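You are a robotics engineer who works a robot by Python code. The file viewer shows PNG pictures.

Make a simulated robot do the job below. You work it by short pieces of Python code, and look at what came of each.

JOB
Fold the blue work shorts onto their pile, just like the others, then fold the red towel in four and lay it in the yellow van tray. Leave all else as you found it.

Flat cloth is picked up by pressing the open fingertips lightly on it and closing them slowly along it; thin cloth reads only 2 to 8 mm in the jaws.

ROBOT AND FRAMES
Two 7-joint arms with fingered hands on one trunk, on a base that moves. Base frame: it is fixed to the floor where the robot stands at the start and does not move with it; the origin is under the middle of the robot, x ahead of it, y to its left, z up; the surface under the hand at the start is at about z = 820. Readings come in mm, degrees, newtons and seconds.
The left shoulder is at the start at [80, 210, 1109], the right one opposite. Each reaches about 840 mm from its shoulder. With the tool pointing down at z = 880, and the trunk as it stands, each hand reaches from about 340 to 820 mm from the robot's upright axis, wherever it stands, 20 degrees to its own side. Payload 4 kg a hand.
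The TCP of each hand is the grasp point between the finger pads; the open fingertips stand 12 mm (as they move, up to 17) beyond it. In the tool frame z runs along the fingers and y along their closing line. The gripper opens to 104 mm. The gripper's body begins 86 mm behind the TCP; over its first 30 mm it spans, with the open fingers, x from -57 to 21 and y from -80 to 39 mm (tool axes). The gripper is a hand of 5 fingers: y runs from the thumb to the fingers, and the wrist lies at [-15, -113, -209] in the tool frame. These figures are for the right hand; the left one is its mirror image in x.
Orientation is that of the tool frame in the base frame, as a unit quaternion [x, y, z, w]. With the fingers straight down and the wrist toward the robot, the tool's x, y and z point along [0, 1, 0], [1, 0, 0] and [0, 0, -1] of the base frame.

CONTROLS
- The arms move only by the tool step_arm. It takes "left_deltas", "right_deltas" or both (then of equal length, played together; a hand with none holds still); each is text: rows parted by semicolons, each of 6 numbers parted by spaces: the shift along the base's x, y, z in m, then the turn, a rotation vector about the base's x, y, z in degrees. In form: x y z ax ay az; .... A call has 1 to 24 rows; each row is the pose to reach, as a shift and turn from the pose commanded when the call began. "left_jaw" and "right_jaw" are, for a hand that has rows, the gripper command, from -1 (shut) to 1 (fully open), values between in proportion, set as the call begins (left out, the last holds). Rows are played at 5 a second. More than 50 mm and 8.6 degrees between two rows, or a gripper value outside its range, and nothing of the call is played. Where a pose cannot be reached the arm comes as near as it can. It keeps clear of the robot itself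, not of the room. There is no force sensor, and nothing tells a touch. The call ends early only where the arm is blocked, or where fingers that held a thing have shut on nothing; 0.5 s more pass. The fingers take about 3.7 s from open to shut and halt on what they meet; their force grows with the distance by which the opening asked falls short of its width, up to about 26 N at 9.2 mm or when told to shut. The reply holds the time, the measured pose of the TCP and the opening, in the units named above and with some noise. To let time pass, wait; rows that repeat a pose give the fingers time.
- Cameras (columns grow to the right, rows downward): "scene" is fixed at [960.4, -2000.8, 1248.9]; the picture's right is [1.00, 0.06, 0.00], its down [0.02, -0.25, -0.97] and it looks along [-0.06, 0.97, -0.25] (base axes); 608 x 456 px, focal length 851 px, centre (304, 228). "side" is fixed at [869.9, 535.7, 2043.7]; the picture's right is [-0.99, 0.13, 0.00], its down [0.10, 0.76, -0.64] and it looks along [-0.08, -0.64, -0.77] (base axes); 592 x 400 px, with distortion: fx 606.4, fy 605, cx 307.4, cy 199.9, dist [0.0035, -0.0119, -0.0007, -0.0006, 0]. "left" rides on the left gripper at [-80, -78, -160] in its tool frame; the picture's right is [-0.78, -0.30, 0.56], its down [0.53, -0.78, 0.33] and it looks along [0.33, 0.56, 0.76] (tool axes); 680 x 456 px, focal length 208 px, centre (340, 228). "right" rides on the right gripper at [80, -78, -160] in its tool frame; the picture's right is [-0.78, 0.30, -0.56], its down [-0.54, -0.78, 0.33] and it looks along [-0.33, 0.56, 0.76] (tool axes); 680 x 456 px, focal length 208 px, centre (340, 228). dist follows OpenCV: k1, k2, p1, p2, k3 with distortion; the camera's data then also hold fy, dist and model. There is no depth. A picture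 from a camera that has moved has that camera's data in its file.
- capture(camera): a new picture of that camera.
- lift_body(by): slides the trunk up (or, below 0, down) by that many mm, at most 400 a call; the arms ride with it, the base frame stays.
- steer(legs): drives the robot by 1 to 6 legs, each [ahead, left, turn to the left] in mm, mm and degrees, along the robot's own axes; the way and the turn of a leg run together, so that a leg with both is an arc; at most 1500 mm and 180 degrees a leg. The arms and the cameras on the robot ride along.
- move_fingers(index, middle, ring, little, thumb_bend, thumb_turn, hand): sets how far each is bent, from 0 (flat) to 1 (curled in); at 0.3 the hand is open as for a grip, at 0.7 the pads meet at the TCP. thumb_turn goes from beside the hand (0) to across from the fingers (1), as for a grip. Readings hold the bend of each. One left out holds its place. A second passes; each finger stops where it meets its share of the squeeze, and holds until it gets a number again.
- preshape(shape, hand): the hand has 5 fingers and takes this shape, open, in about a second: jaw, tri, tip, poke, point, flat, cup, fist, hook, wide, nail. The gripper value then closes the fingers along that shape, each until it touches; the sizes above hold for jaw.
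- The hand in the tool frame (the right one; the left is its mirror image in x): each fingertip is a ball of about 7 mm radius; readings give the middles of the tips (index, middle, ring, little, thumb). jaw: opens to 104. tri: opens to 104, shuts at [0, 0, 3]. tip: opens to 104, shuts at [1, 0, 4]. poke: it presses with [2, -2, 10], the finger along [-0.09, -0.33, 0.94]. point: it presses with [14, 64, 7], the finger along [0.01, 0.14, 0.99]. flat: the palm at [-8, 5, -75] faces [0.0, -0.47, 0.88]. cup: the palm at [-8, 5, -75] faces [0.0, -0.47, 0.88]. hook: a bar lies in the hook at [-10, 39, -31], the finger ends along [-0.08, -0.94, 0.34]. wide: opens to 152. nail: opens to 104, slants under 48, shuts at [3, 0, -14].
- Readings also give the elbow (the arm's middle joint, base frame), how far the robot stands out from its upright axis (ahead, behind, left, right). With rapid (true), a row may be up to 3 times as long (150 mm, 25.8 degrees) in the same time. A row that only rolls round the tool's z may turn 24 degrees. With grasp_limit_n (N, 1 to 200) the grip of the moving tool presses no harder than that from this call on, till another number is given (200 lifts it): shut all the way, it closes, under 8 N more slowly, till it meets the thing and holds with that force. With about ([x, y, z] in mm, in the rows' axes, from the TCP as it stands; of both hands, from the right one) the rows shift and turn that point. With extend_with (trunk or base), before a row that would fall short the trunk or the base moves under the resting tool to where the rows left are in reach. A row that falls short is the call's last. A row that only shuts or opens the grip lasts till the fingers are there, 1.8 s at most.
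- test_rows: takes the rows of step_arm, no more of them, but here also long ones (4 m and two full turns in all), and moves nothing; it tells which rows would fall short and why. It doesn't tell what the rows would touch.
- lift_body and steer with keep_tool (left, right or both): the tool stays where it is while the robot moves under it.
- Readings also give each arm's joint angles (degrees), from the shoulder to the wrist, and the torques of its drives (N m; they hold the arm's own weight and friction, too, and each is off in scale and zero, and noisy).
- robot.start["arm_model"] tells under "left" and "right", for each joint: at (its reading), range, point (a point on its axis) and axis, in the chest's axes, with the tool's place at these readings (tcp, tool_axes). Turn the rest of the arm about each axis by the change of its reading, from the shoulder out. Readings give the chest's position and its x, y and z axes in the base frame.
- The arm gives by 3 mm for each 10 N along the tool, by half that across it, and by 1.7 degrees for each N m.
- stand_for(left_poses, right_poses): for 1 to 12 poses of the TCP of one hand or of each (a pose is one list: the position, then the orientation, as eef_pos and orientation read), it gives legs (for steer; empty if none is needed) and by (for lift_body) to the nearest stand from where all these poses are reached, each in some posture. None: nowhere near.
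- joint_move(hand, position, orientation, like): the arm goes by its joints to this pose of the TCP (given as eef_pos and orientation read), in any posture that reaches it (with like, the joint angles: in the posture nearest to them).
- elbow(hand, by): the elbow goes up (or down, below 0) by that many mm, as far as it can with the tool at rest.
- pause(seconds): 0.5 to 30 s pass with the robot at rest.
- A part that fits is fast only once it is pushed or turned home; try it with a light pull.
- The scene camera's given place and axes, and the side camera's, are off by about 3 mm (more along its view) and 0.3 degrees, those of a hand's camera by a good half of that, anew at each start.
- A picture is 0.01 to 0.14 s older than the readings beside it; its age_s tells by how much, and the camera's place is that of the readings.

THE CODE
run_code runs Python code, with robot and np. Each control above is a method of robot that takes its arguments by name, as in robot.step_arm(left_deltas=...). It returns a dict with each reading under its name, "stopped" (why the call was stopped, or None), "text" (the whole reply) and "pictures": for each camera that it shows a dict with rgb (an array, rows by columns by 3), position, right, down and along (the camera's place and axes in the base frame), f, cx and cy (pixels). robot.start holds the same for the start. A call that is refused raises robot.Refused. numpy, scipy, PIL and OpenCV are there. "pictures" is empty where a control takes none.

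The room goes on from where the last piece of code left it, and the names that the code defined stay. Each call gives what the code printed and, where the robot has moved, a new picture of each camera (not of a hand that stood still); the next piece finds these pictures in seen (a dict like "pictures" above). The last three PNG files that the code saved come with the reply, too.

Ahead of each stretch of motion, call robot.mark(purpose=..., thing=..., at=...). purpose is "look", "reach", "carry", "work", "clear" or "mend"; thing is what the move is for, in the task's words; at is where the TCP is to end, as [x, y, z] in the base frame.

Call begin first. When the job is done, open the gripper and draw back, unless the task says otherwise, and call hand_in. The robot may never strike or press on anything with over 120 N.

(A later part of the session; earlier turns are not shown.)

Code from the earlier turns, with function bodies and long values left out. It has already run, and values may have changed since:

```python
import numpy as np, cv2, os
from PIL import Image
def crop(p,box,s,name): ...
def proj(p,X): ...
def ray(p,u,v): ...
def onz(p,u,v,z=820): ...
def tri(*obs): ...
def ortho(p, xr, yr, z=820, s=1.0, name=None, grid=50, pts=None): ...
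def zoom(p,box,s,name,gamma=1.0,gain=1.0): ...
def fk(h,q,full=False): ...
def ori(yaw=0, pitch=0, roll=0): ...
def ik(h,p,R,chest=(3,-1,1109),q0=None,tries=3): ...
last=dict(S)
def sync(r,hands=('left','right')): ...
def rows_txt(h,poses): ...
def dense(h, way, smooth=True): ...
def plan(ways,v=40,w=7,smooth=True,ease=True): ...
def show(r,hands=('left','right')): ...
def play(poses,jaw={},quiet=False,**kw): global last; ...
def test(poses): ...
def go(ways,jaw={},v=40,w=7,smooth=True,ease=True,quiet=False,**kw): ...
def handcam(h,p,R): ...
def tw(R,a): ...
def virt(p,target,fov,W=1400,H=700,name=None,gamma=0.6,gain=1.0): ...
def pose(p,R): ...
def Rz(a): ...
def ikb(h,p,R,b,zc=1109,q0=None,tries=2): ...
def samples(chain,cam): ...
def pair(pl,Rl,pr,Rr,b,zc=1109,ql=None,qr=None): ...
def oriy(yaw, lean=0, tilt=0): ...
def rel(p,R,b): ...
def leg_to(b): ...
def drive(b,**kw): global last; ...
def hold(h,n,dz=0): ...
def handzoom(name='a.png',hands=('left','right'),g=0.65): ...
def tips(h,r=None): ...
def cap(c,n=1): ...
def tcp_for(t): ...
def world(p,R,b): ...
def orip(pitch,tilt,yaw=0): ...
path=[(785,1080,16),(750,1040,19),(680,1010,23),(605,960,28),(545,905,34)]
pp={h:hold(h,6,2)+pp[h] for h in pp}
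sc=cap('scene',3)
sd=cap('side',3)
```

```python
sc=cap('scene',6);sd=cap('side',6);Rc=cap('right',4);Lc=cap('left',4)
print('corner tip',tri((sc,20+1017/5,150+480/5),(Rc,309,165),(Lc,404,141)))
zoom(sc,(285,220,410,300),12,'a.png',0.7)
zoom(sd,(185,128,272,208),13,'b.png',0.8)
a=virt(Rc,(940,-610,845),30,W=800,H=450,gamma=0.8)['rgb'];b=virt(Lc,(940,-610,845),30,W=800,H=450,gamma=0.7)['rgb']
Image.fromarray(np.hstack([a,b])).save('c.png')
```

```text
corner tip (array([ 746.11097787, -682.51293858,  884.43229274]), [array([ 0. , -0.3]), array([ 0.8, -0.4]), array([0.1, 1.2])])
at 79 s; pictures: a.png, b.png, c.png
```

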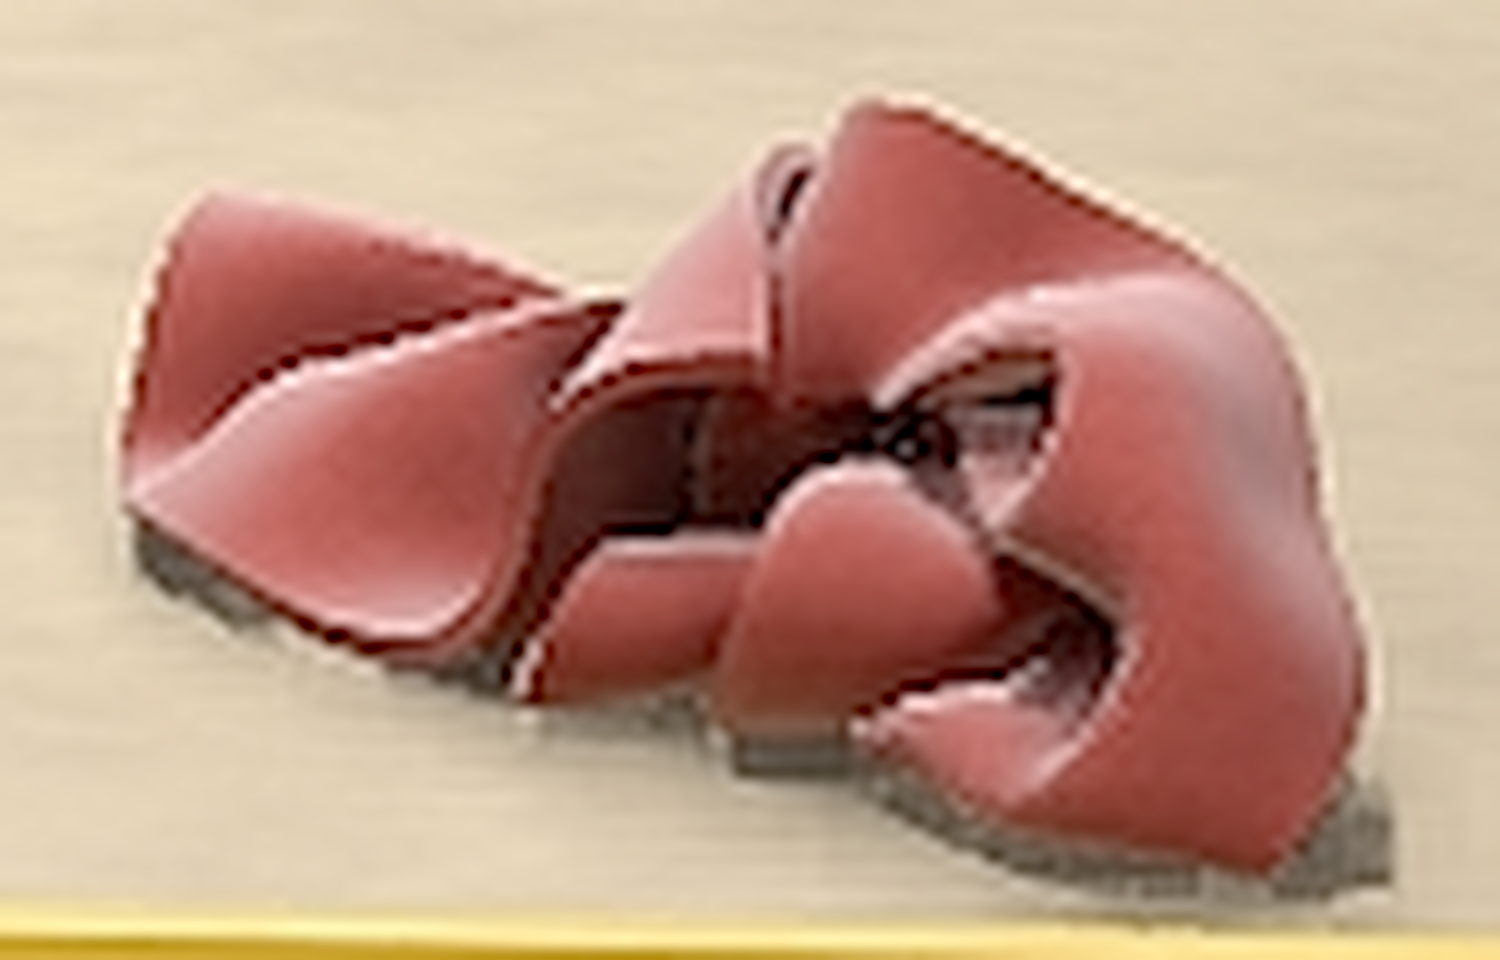

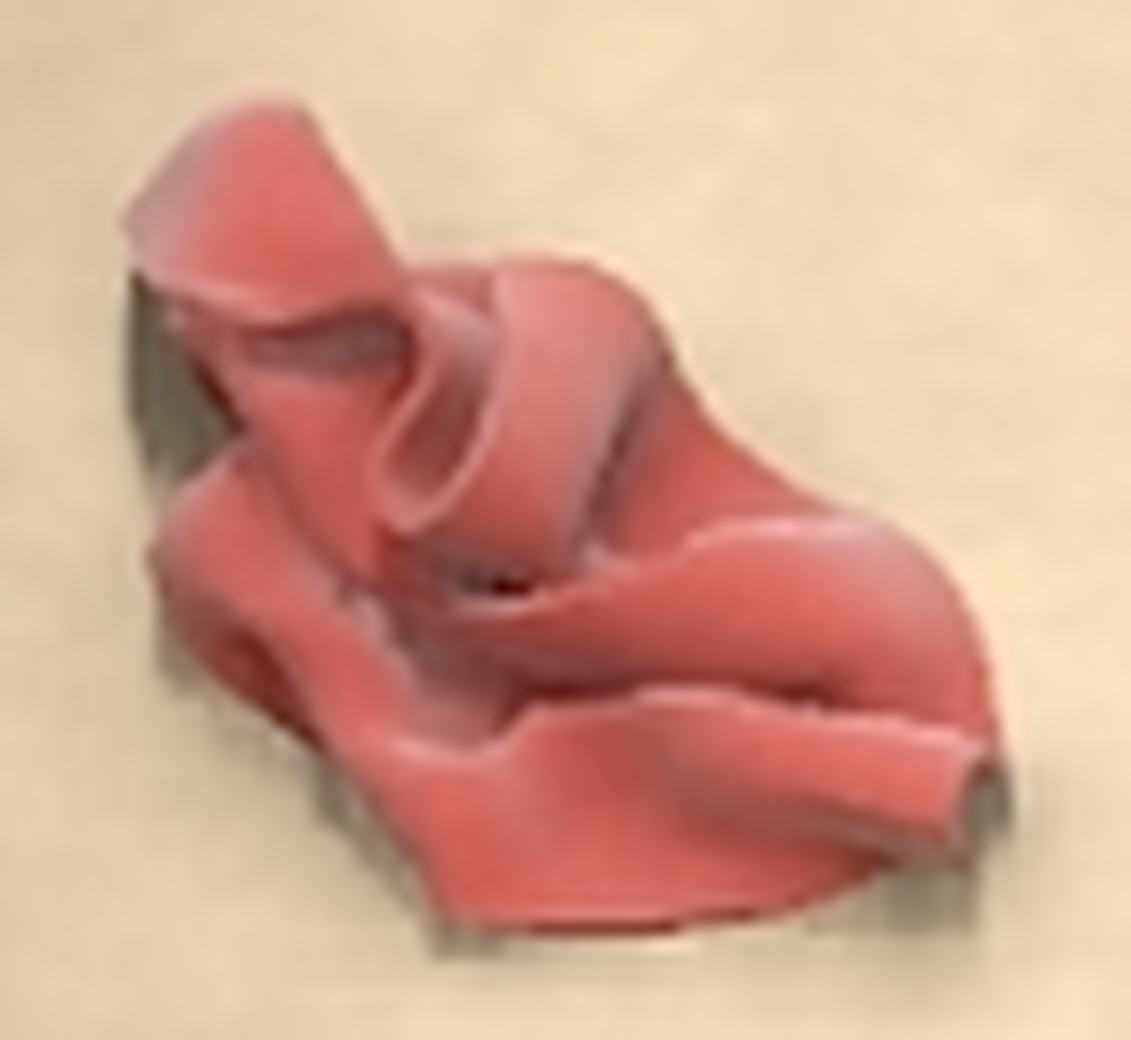

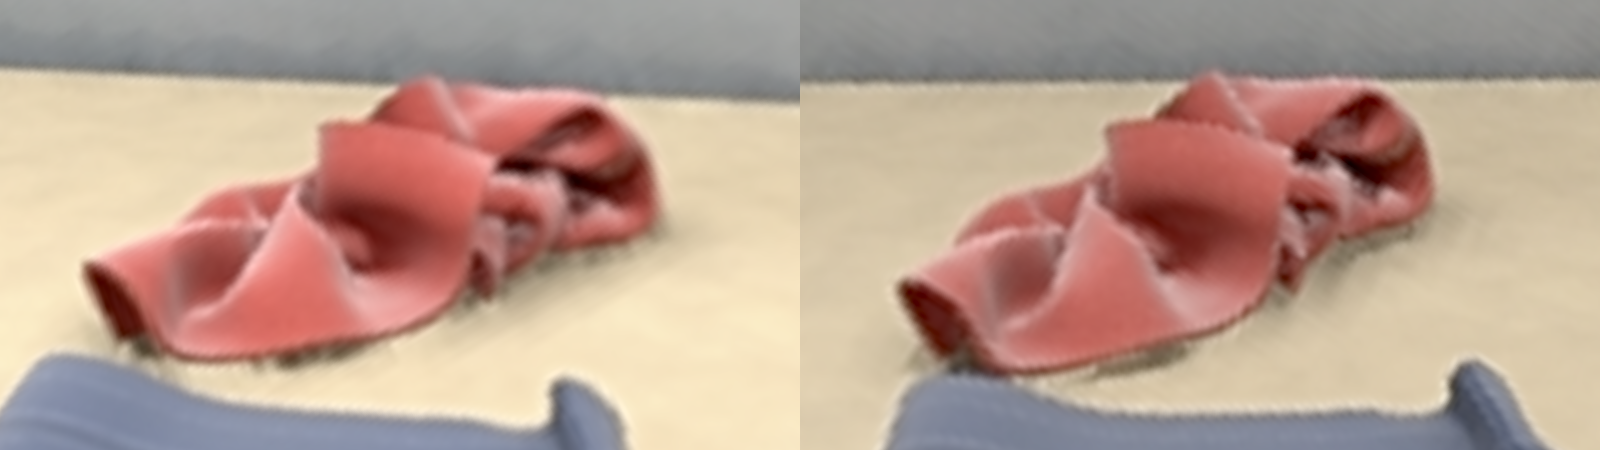

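```python
Rt=orip(30,-8)
th=np.array(last['right_fingertips'][4]); off=Rt@th
T=lambda t:np.array(t,float)-off
robot.mark(purpose='mend',thing='raised waist corner of the blue shorts',at=T((735,-712,858)).round().tolist())
r=go({'right':[(T((690,-665,930)),orip(26,-3)),(T((735,-655,873)),Rt)],'left':[((560,-470,985),orip(5,0)),((590,-450,1000),orip(0,0))]},v=38)
r=go({'right':[(T((735,-685,869)),Rt),(T((735,-703,862)),Rt),(T((735,-713,856)),Rt)]},v=8)
print(tips('right').round())
sc=cap('scene',2); zoom(sc,(140,190,340,320),6,'a.png',0.7)
```

```text
t 81.7 stopped None
  right [ 759.9 -655.7  890.7] cmd [ 760.1 -654.5  890.5] dR [-0.1 -0.1  0.4] open 47.5 elbow [354.0, -868.0, 1020.0] q [-5.3, 57.7, -61.4, 48.1, -16.7, -54.0, 69.7]
  left [ 588.9 -451.7 1000.5] cmd [ 590. -450. 1000.] dR [0.1 0.1 0.2] open 46.6 elbow [299.0, -321.0, 995.0] q [31.7, 52.9, -40.1, 97.8, 26.9, -99.8, 21.7]
  base [29.3, -663.3, -0.4] chest [30.8, -659.8, 1188.5]
t 83.9 stopped None
  right [ 758.4 -709.9  879.2] cmd [ 760.1 -712.5  873.5] dR [ 0.1 -0.1 -0. ] open 46.0 elbow [339.0, -909.0, 1005.0] q [4.3, 53.8, -63.3, 54.5, -17.0, -51.0, 67.4]
  base [29.3, -663.3, -0.4] chest [29.0, -658.9, 1189.1]
[[ 787. -704.  889.]
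 [ 786. -722.  893.]
 [ 783. -738.  897.]
 [ 777. -751.  911.]
 [ 736. -709.  863.]]
at 84 s; pictures: scene, right, left, side, a.png
```

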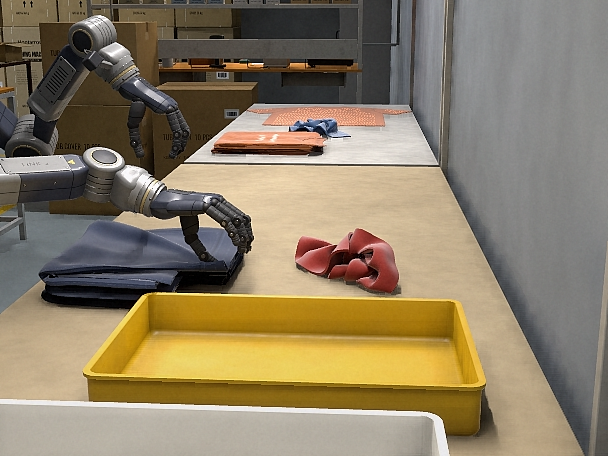

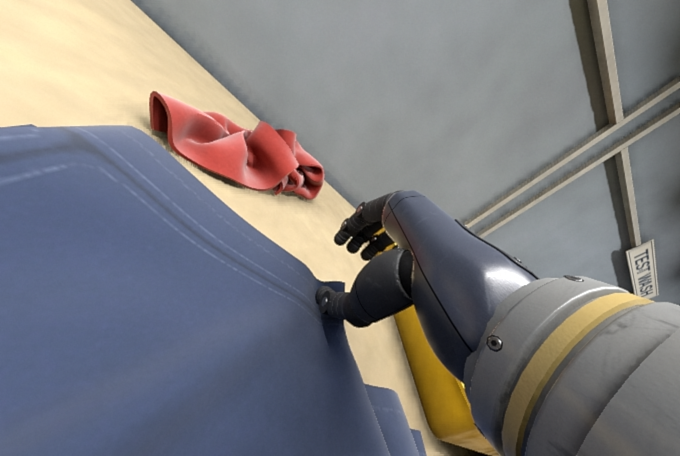

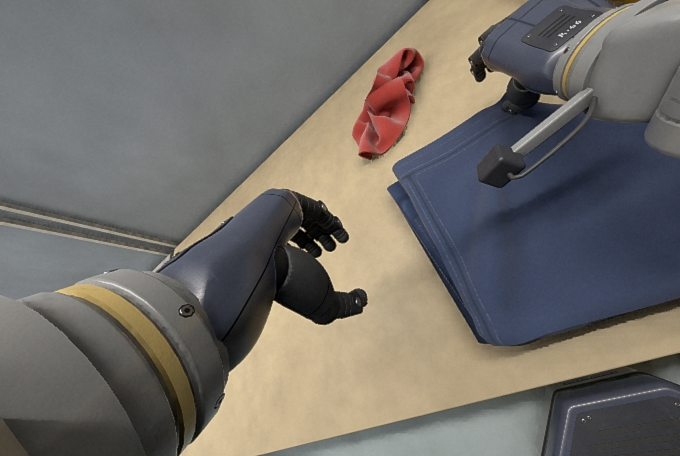

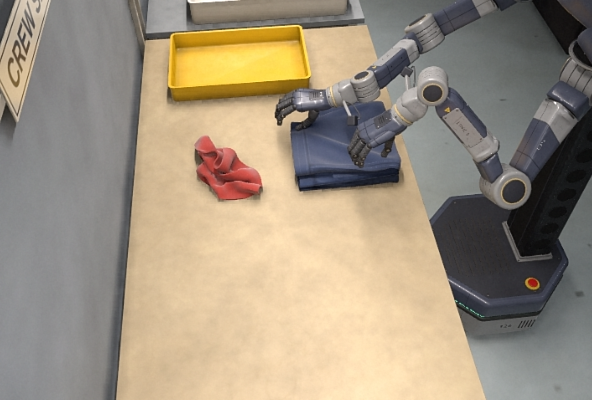

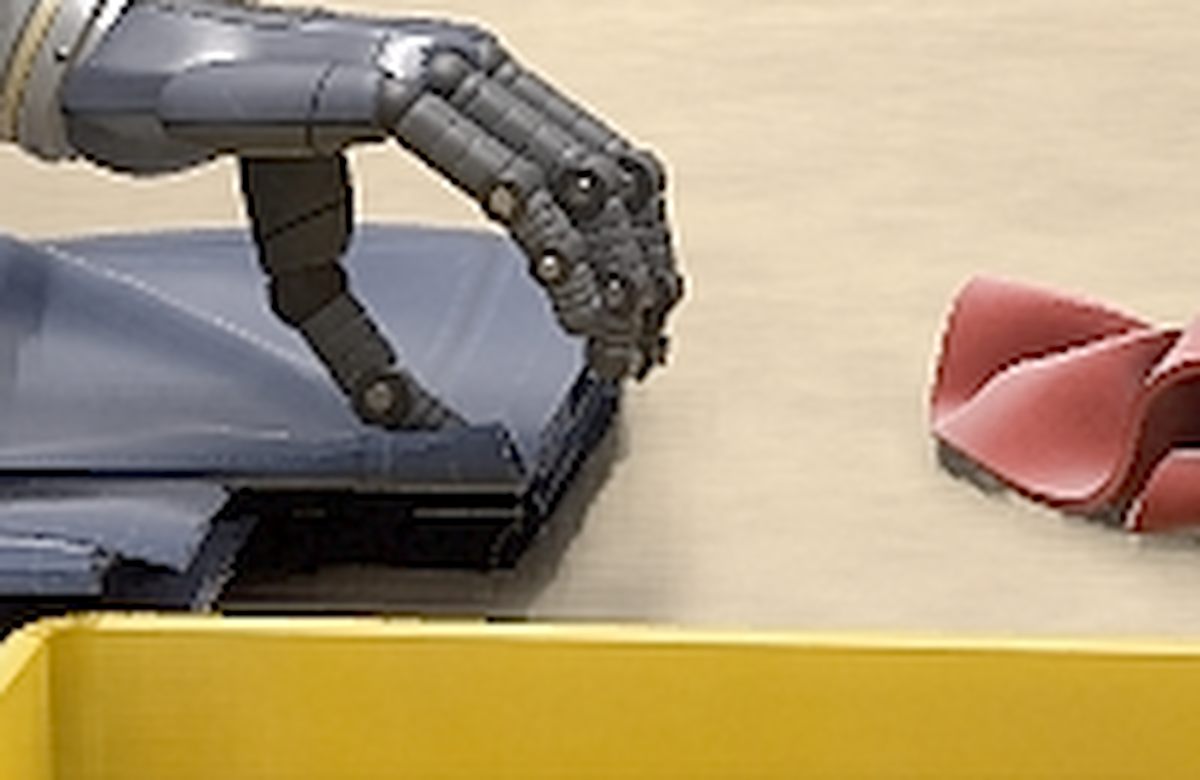

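```python
sd_old=sd; sc_old=None
sd=cap('side',3);Lc2=cap('left',3);sc=cap('scene',3)
a=ortho(sd_old,(430,830),(-880,-470),z=860,s=2);b=ortho(sd,(430,830),(-880,-470),z=860,s=2)
Image.fromarray(np.clip(255*(np.hstack([a,b])/255.)**0.7,0,255).astype(np.uint8)).save('a.png')
a=ortho(Lc,(430,830),(-880,-470),z=860,s=2);b=ortho(Lc2,(430,830),(-880,-470),z=860,s=2)
Image.fromarray(np.clip(255*(np.hstack([a,b])/255.)**0.6,0,255).astype(np.uint8)).save('b.png')
zoom(sc,(20,190,280,320),6,'c.png',0.6)
Rtow=cap('right',4)
```

```text
at 84 s; pictures: a.png, b.png, c.png
```

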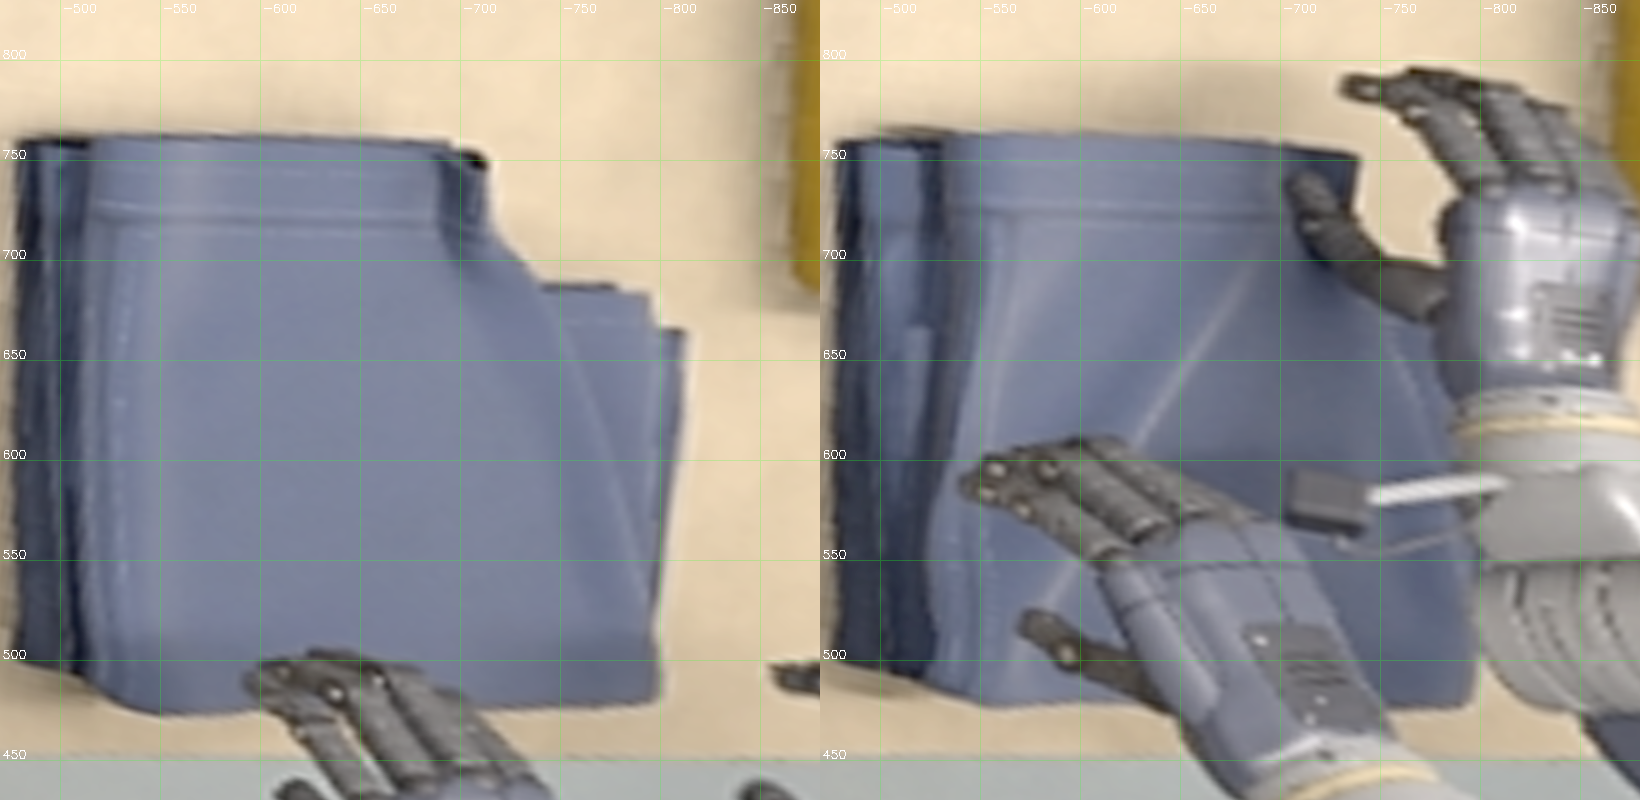

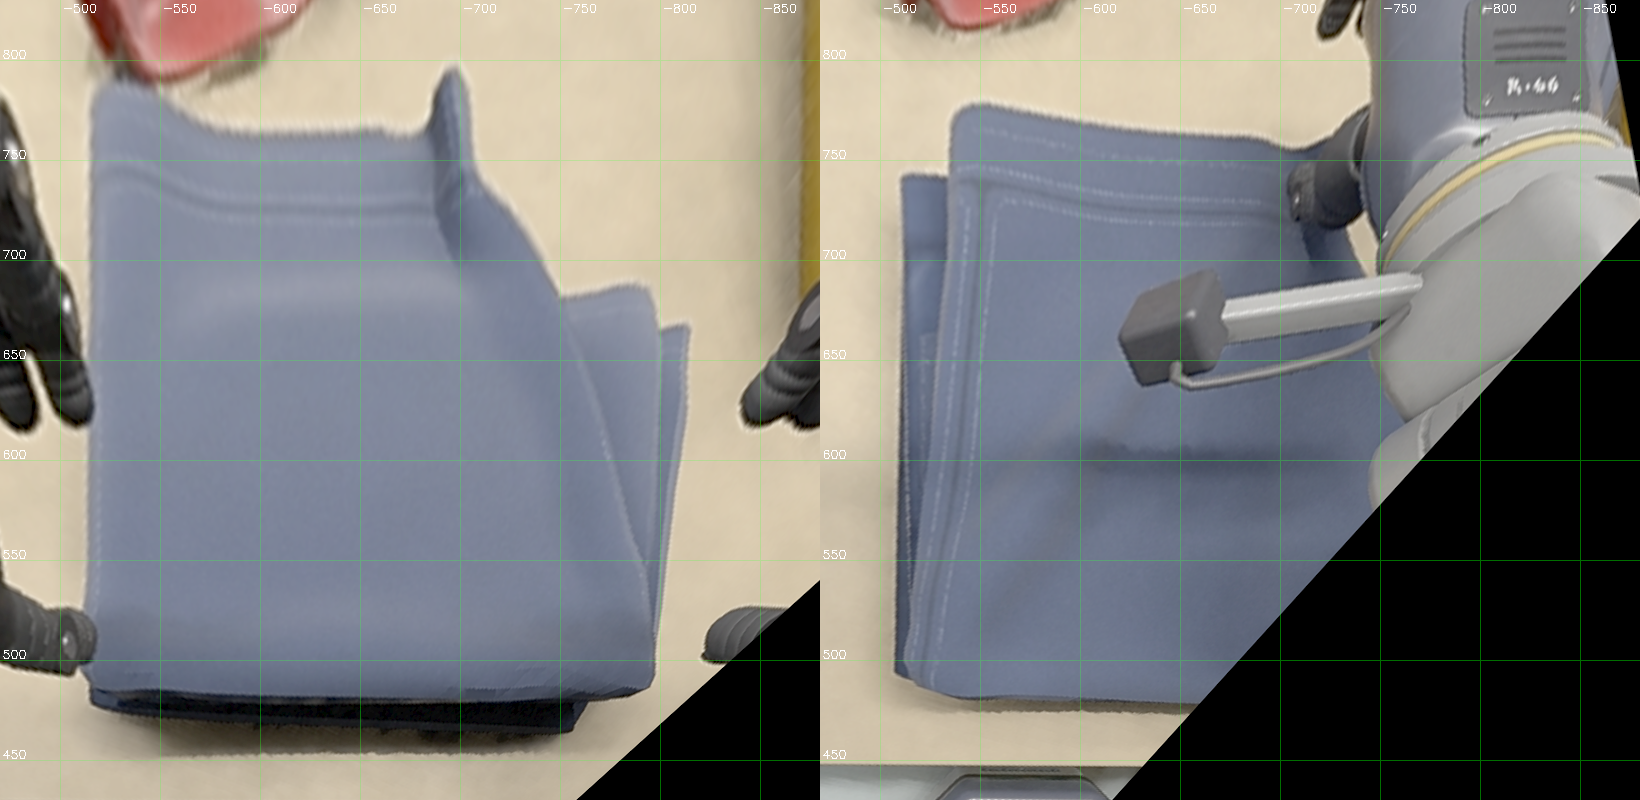

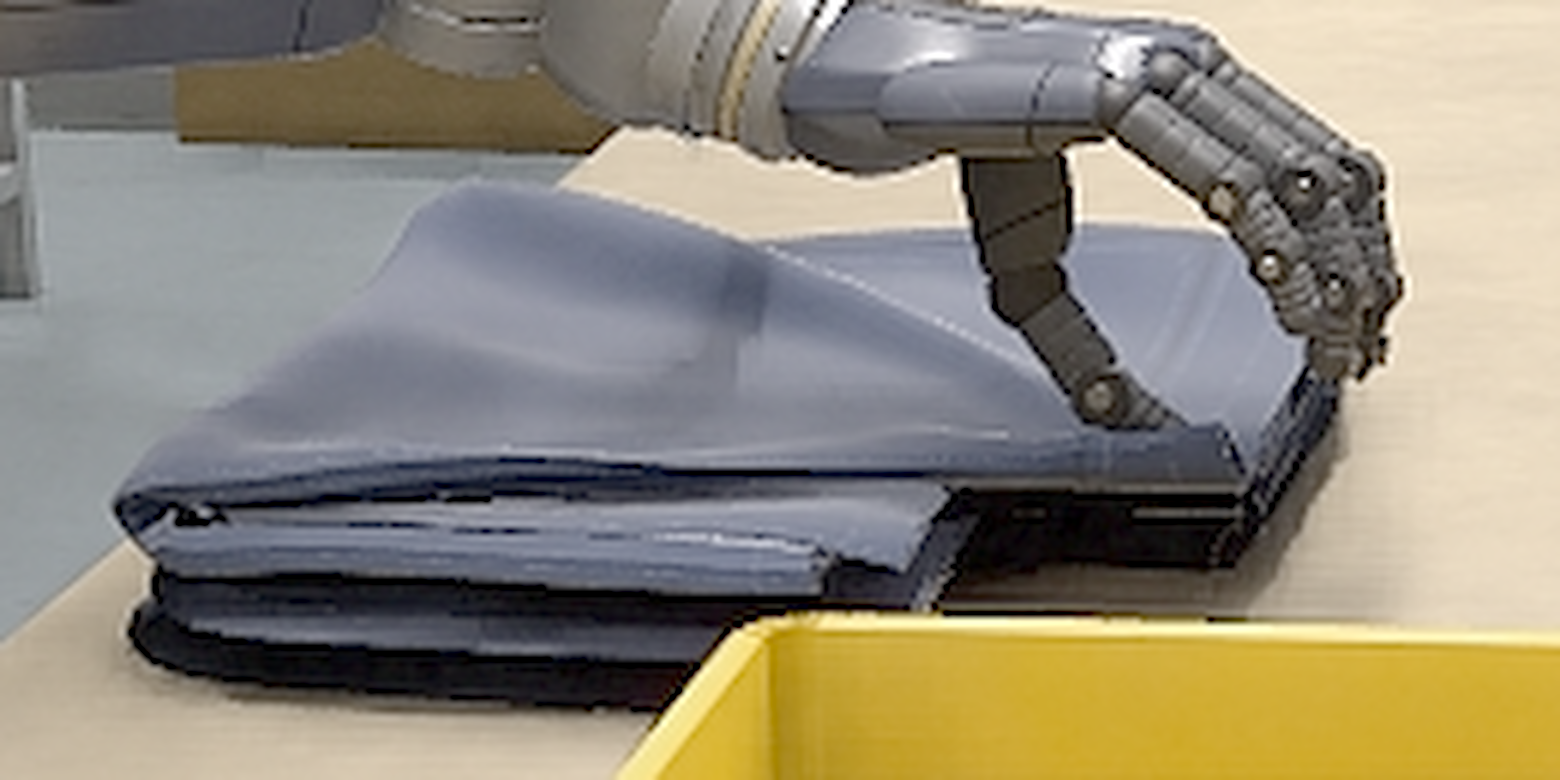

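```python
robot.mark(purpose='mend',thing='waist of the blue shorts, back into line',at=[760,-690,877])
r=go({'right':[((760,-690,876),None)]},v=6)
sd=cap('side',2);Lc2=cap('left',2);sc=cap('scene',2)
a=ortho(Lc2,(430,830),(-880,-470),z=860,s=2);b=ortho(sd,(430,830),(-880,-470),z=860,s=2)
Image.fromarray(np.clip(255*(np.hstack([a,b])/255.)**0.7,0,255).astype(np.uint8)).save('a.png')
zoom(sc,(20,190,280,320),6,'c.png',0.6)
```

```text
t 85.6 stopped None
  right [ 760.3 -695.   881.5] cmd [ 760. -690.  876.] dR [-0.6 -0.2 -0.2] open 49.6 elbow [345.0, -894.0, 1010.0] q [0.7, 55.1, -62.4, 51.6, -17.3, -52.2, 68.0]
  base [29.3, -663.4, -0.4] chest [29.2, -660.7, 1189.1]
at 86 s; pictures: scene, right, side, a.png, c.png
```

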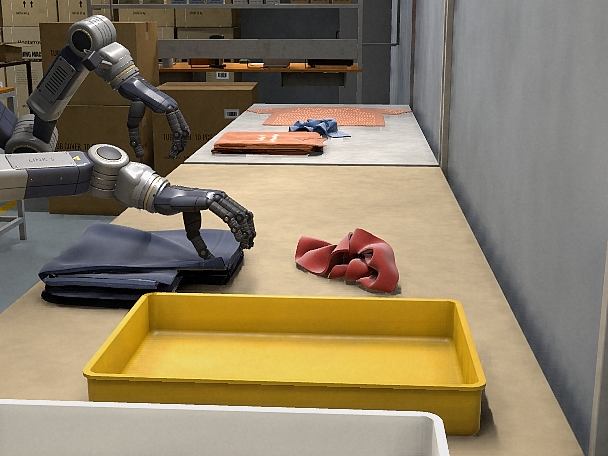

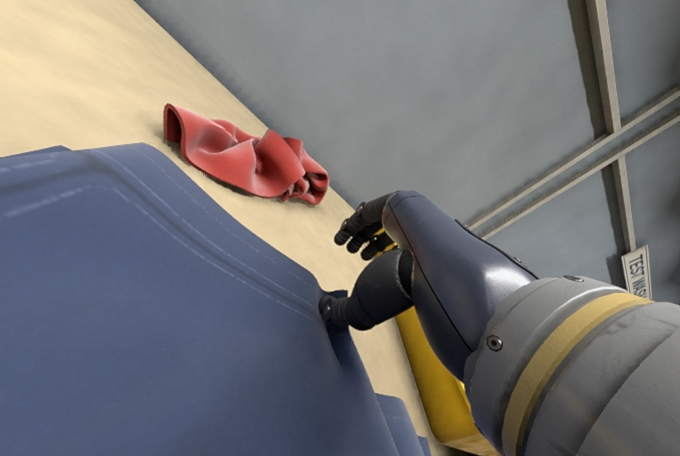

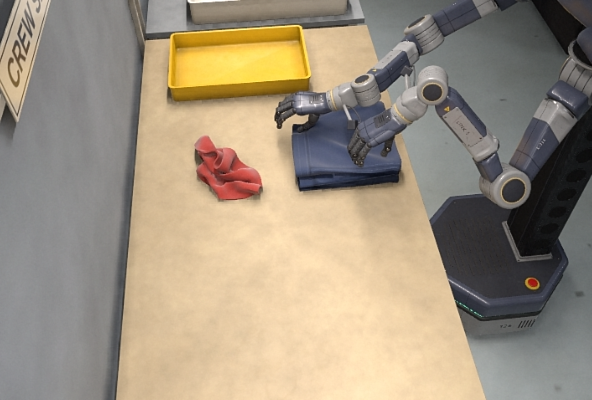

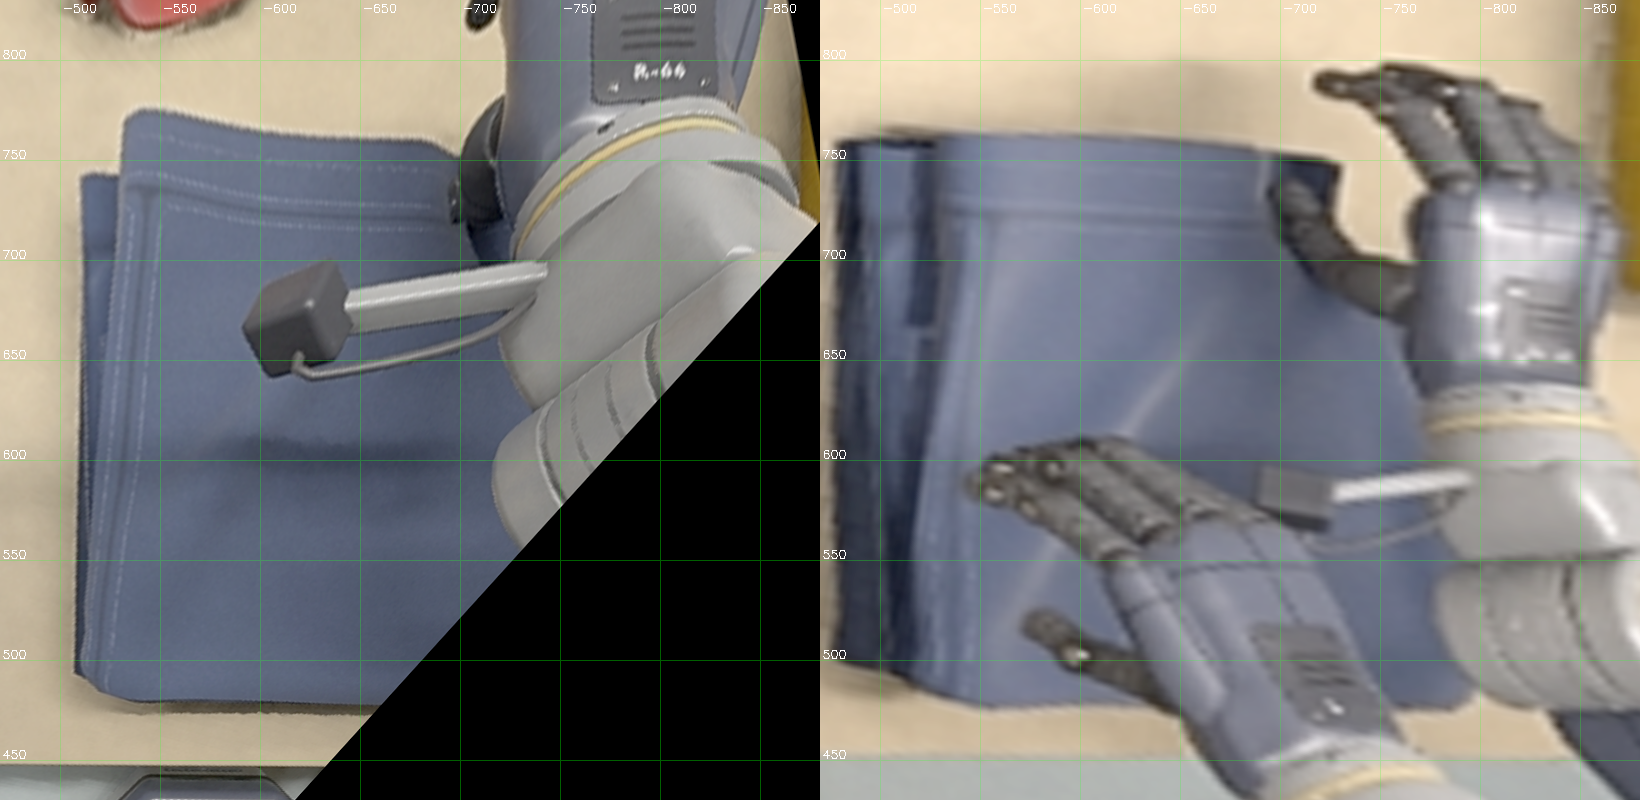

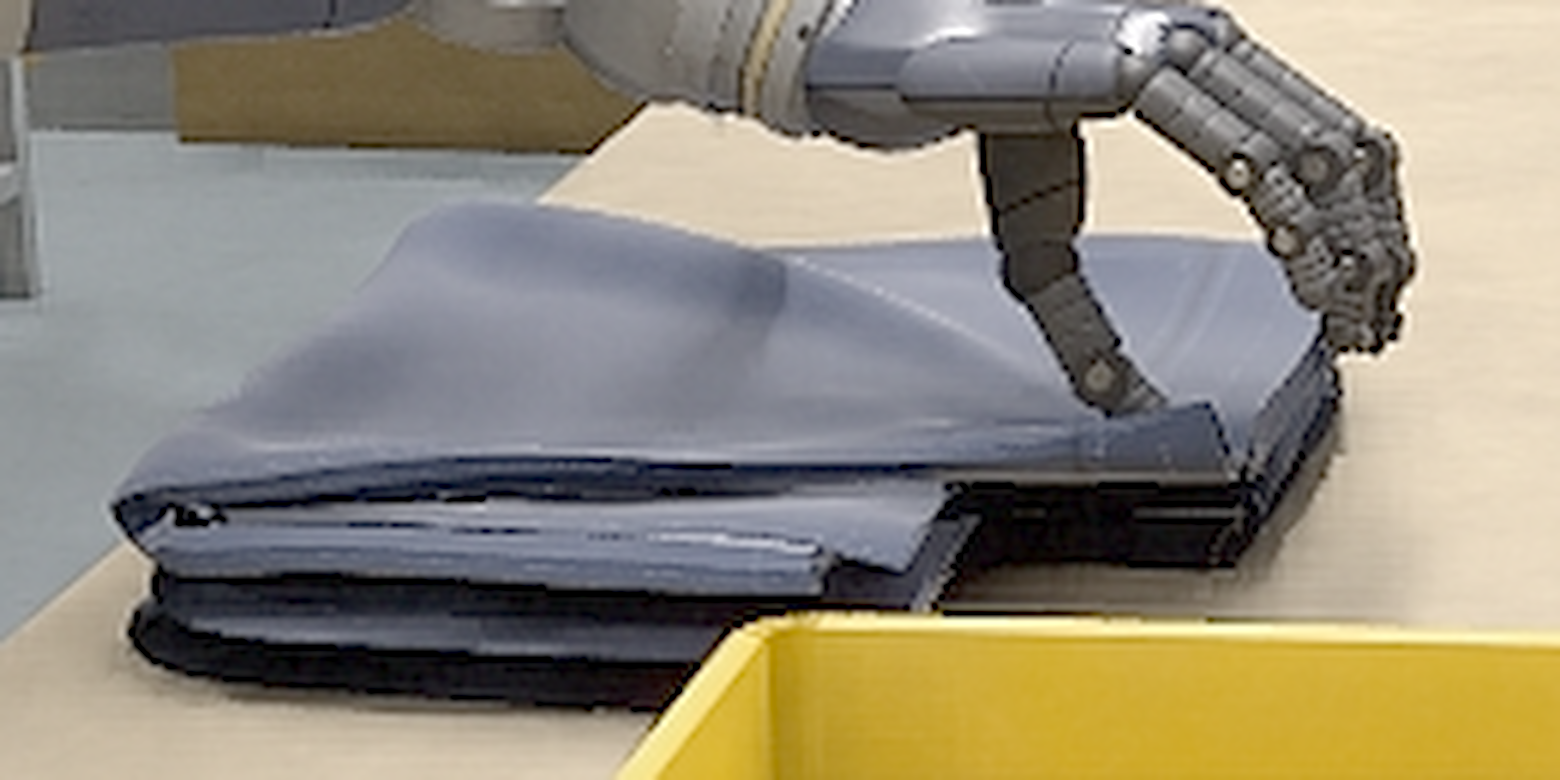

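```python
r=go({'right':[((761,-678,879),None),((761,-670,915),None)]},v=8)
sd=cap('side',2);Lc2=cap('left',2);sc=cap('scene',2)
a=ortho(Lc2,(430,830),(-880,-470),z=860,s=2);b=ortho(sd,(430,830),(-880,-470),z=860,s=2)
Image.fromarray(np.clip(255*(np.hstack([a,b])/255.)**0.7,0,255).astype(np.uint8)).save('a.png')
zoom(sc,(20,190,280,320),6,'c.png',0.6)
```

```text
t 87.7 stopped None
  right [ 760.7 -671.   915.2] cmd [ 761. -670.  915.] dR [-0.  -0.1 -0.1] open 47.9 elbow [355.0, -881.0, 1022.0] q [-2.3, 58.1, -60.1, 52.9, -14.6, -56.3, 65.2]
  base [29.3, -663.3, -0.4] chest [30.9, -659.6, 1189.0]
at 88 s; pictures: scene, right, side, a.png, c.png
```

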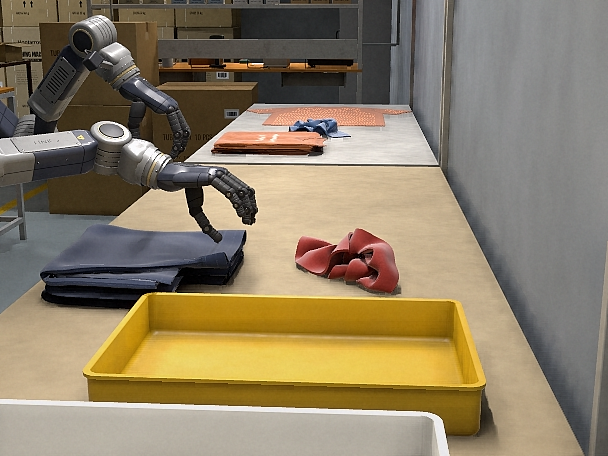

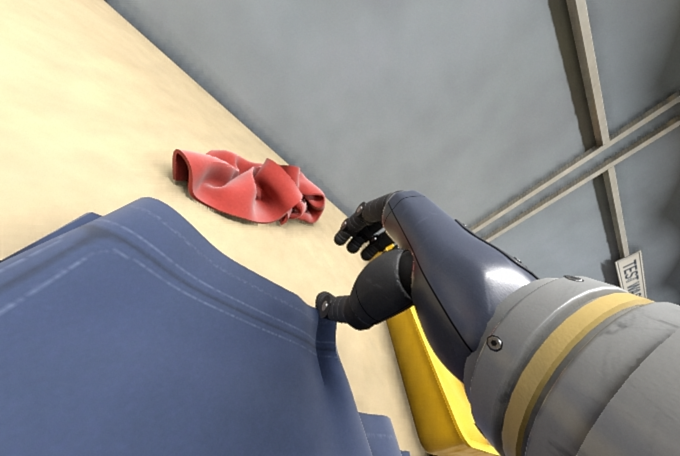

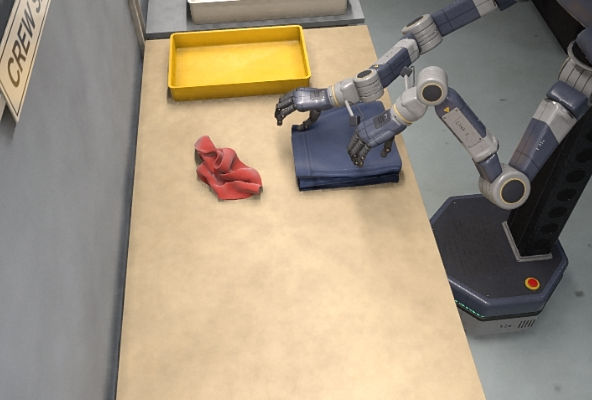

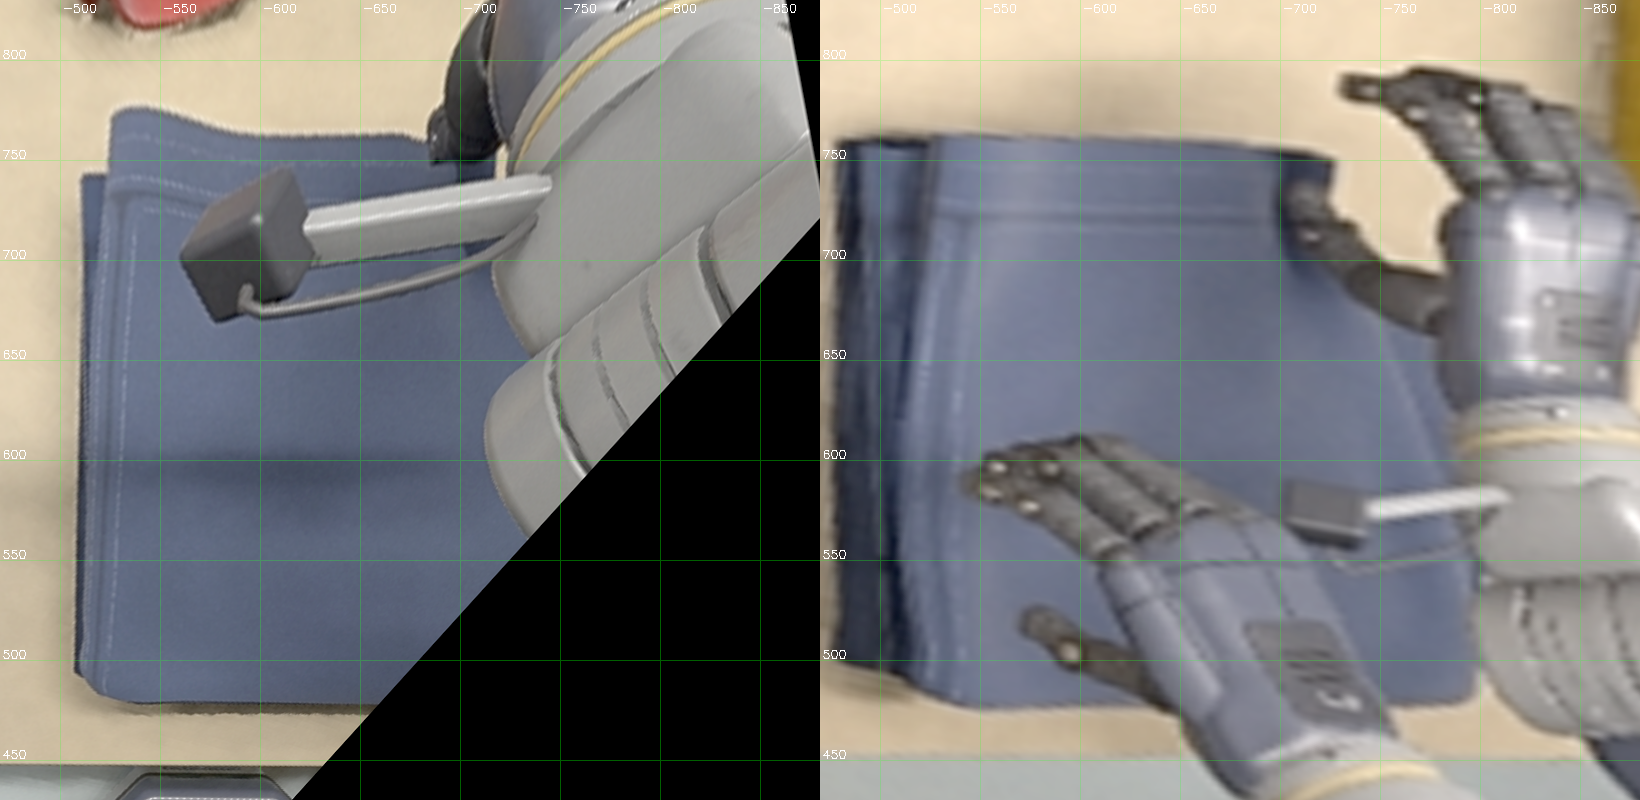

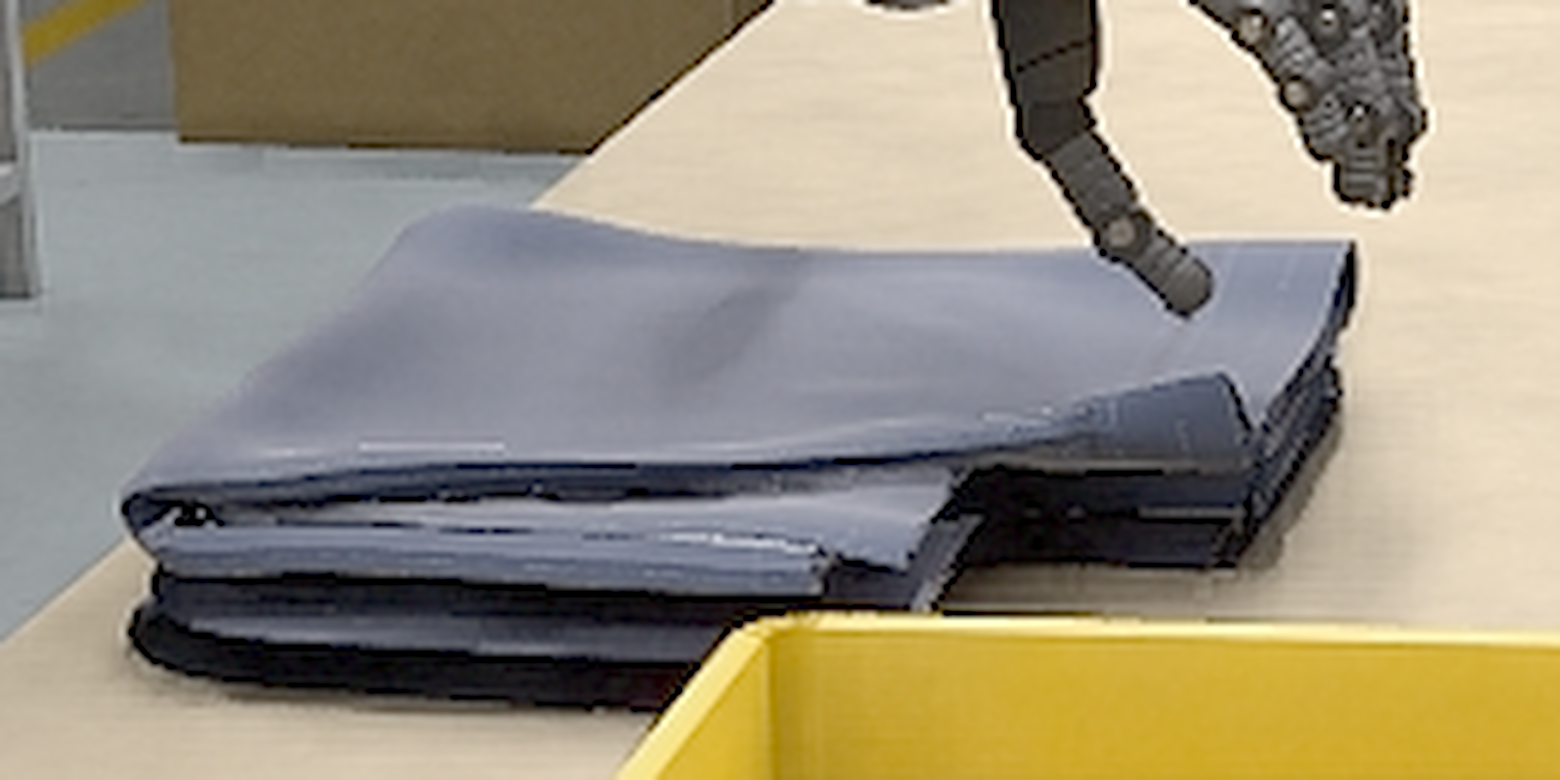

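```python
Rtow2=cap('right',4)
robot.mark(purpose='reach',thing='red towel',at=[930,-700,1020])
r=robot.lift_body(by=80); last=r; sync(r)
r=go({'right':[((660,-800,1010),orip(5,0))],'left':[((610,-530,1010),orip(5,0))]},v=35)
r=drive((300,-590,0))
Lt=cap('left',4);Rt_=cap('right',4)
a=virt(Rt_,(940,-610,845),45,W=800,H=800,gamma=0.8)['rgb'];b=virt(Lt,(940,-610,845),45,W=800,H=800,gamma=0.7)['rgb']
Image.fromarray(np.hstack([a,b])).save('a.png')
a=virt(Rtow,(940,-610,845),42,W=1400,H=500,gamma=0.8)['rgb'];b=virt(Rtow2,(940,-610,845),42,W=1400,H=500,gamma=0.8)['rgb']
Image.fromarray(np.vstack([a,b])).save('b.png')
```

```text
t 90.8 stopped None
  right [ 659.2 -801.1 1012.1] cmd [ 660. -800. 1010.] dR [-0.  -0.4  0.3] open 47.9 elbow [311.0, -987.0, 1084.0] q [24.9, 54.1, -54.8, 82.2, 22.0, -77.0, 33.5]
  left [ 609.5 -531.6 1010.7] cmd [ 610. -530. 1010.] dR [-0.2 -0.  -0. ] open 46.6 elbow [283.0, -357.0, 1042.0] q [24.5, 43.5, -48.6, 94.9, 13.4, -85.5, 31.1]
  base [29.3, -663.3, -0.4] chest [30.7, -660.7, 1269.0]
leg [270.4  74.2   0.4]
t 93.6 stopped None
  left [ 876.3 -450.2 1011.3] cmd [ 876.3 -450.2 1011.3] dR [ 0. -0. -0.] open 46.6 elbow [548.0, -280.0, 1042.0] q [24.6, 43.5, -48.6, 95.1, 13.5, -85.6, 31.1]
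  right [ 930.3 -718.6 1012.2] cmd [ 930.3 -718.6 1012.2] dR [ 0. -0. -0.] open 47.9 elbow [584.0, -909.0, 1084.0] q [24.8, 54.1, -54.6, 82.0, 22.3, -77.0, 33.5]
  base [293.1, -588.9, 0.1] chest [299.7, -586.6, 1268.9]
at 94 s; pictures: scene, right, left, side, a.png, b.png
```

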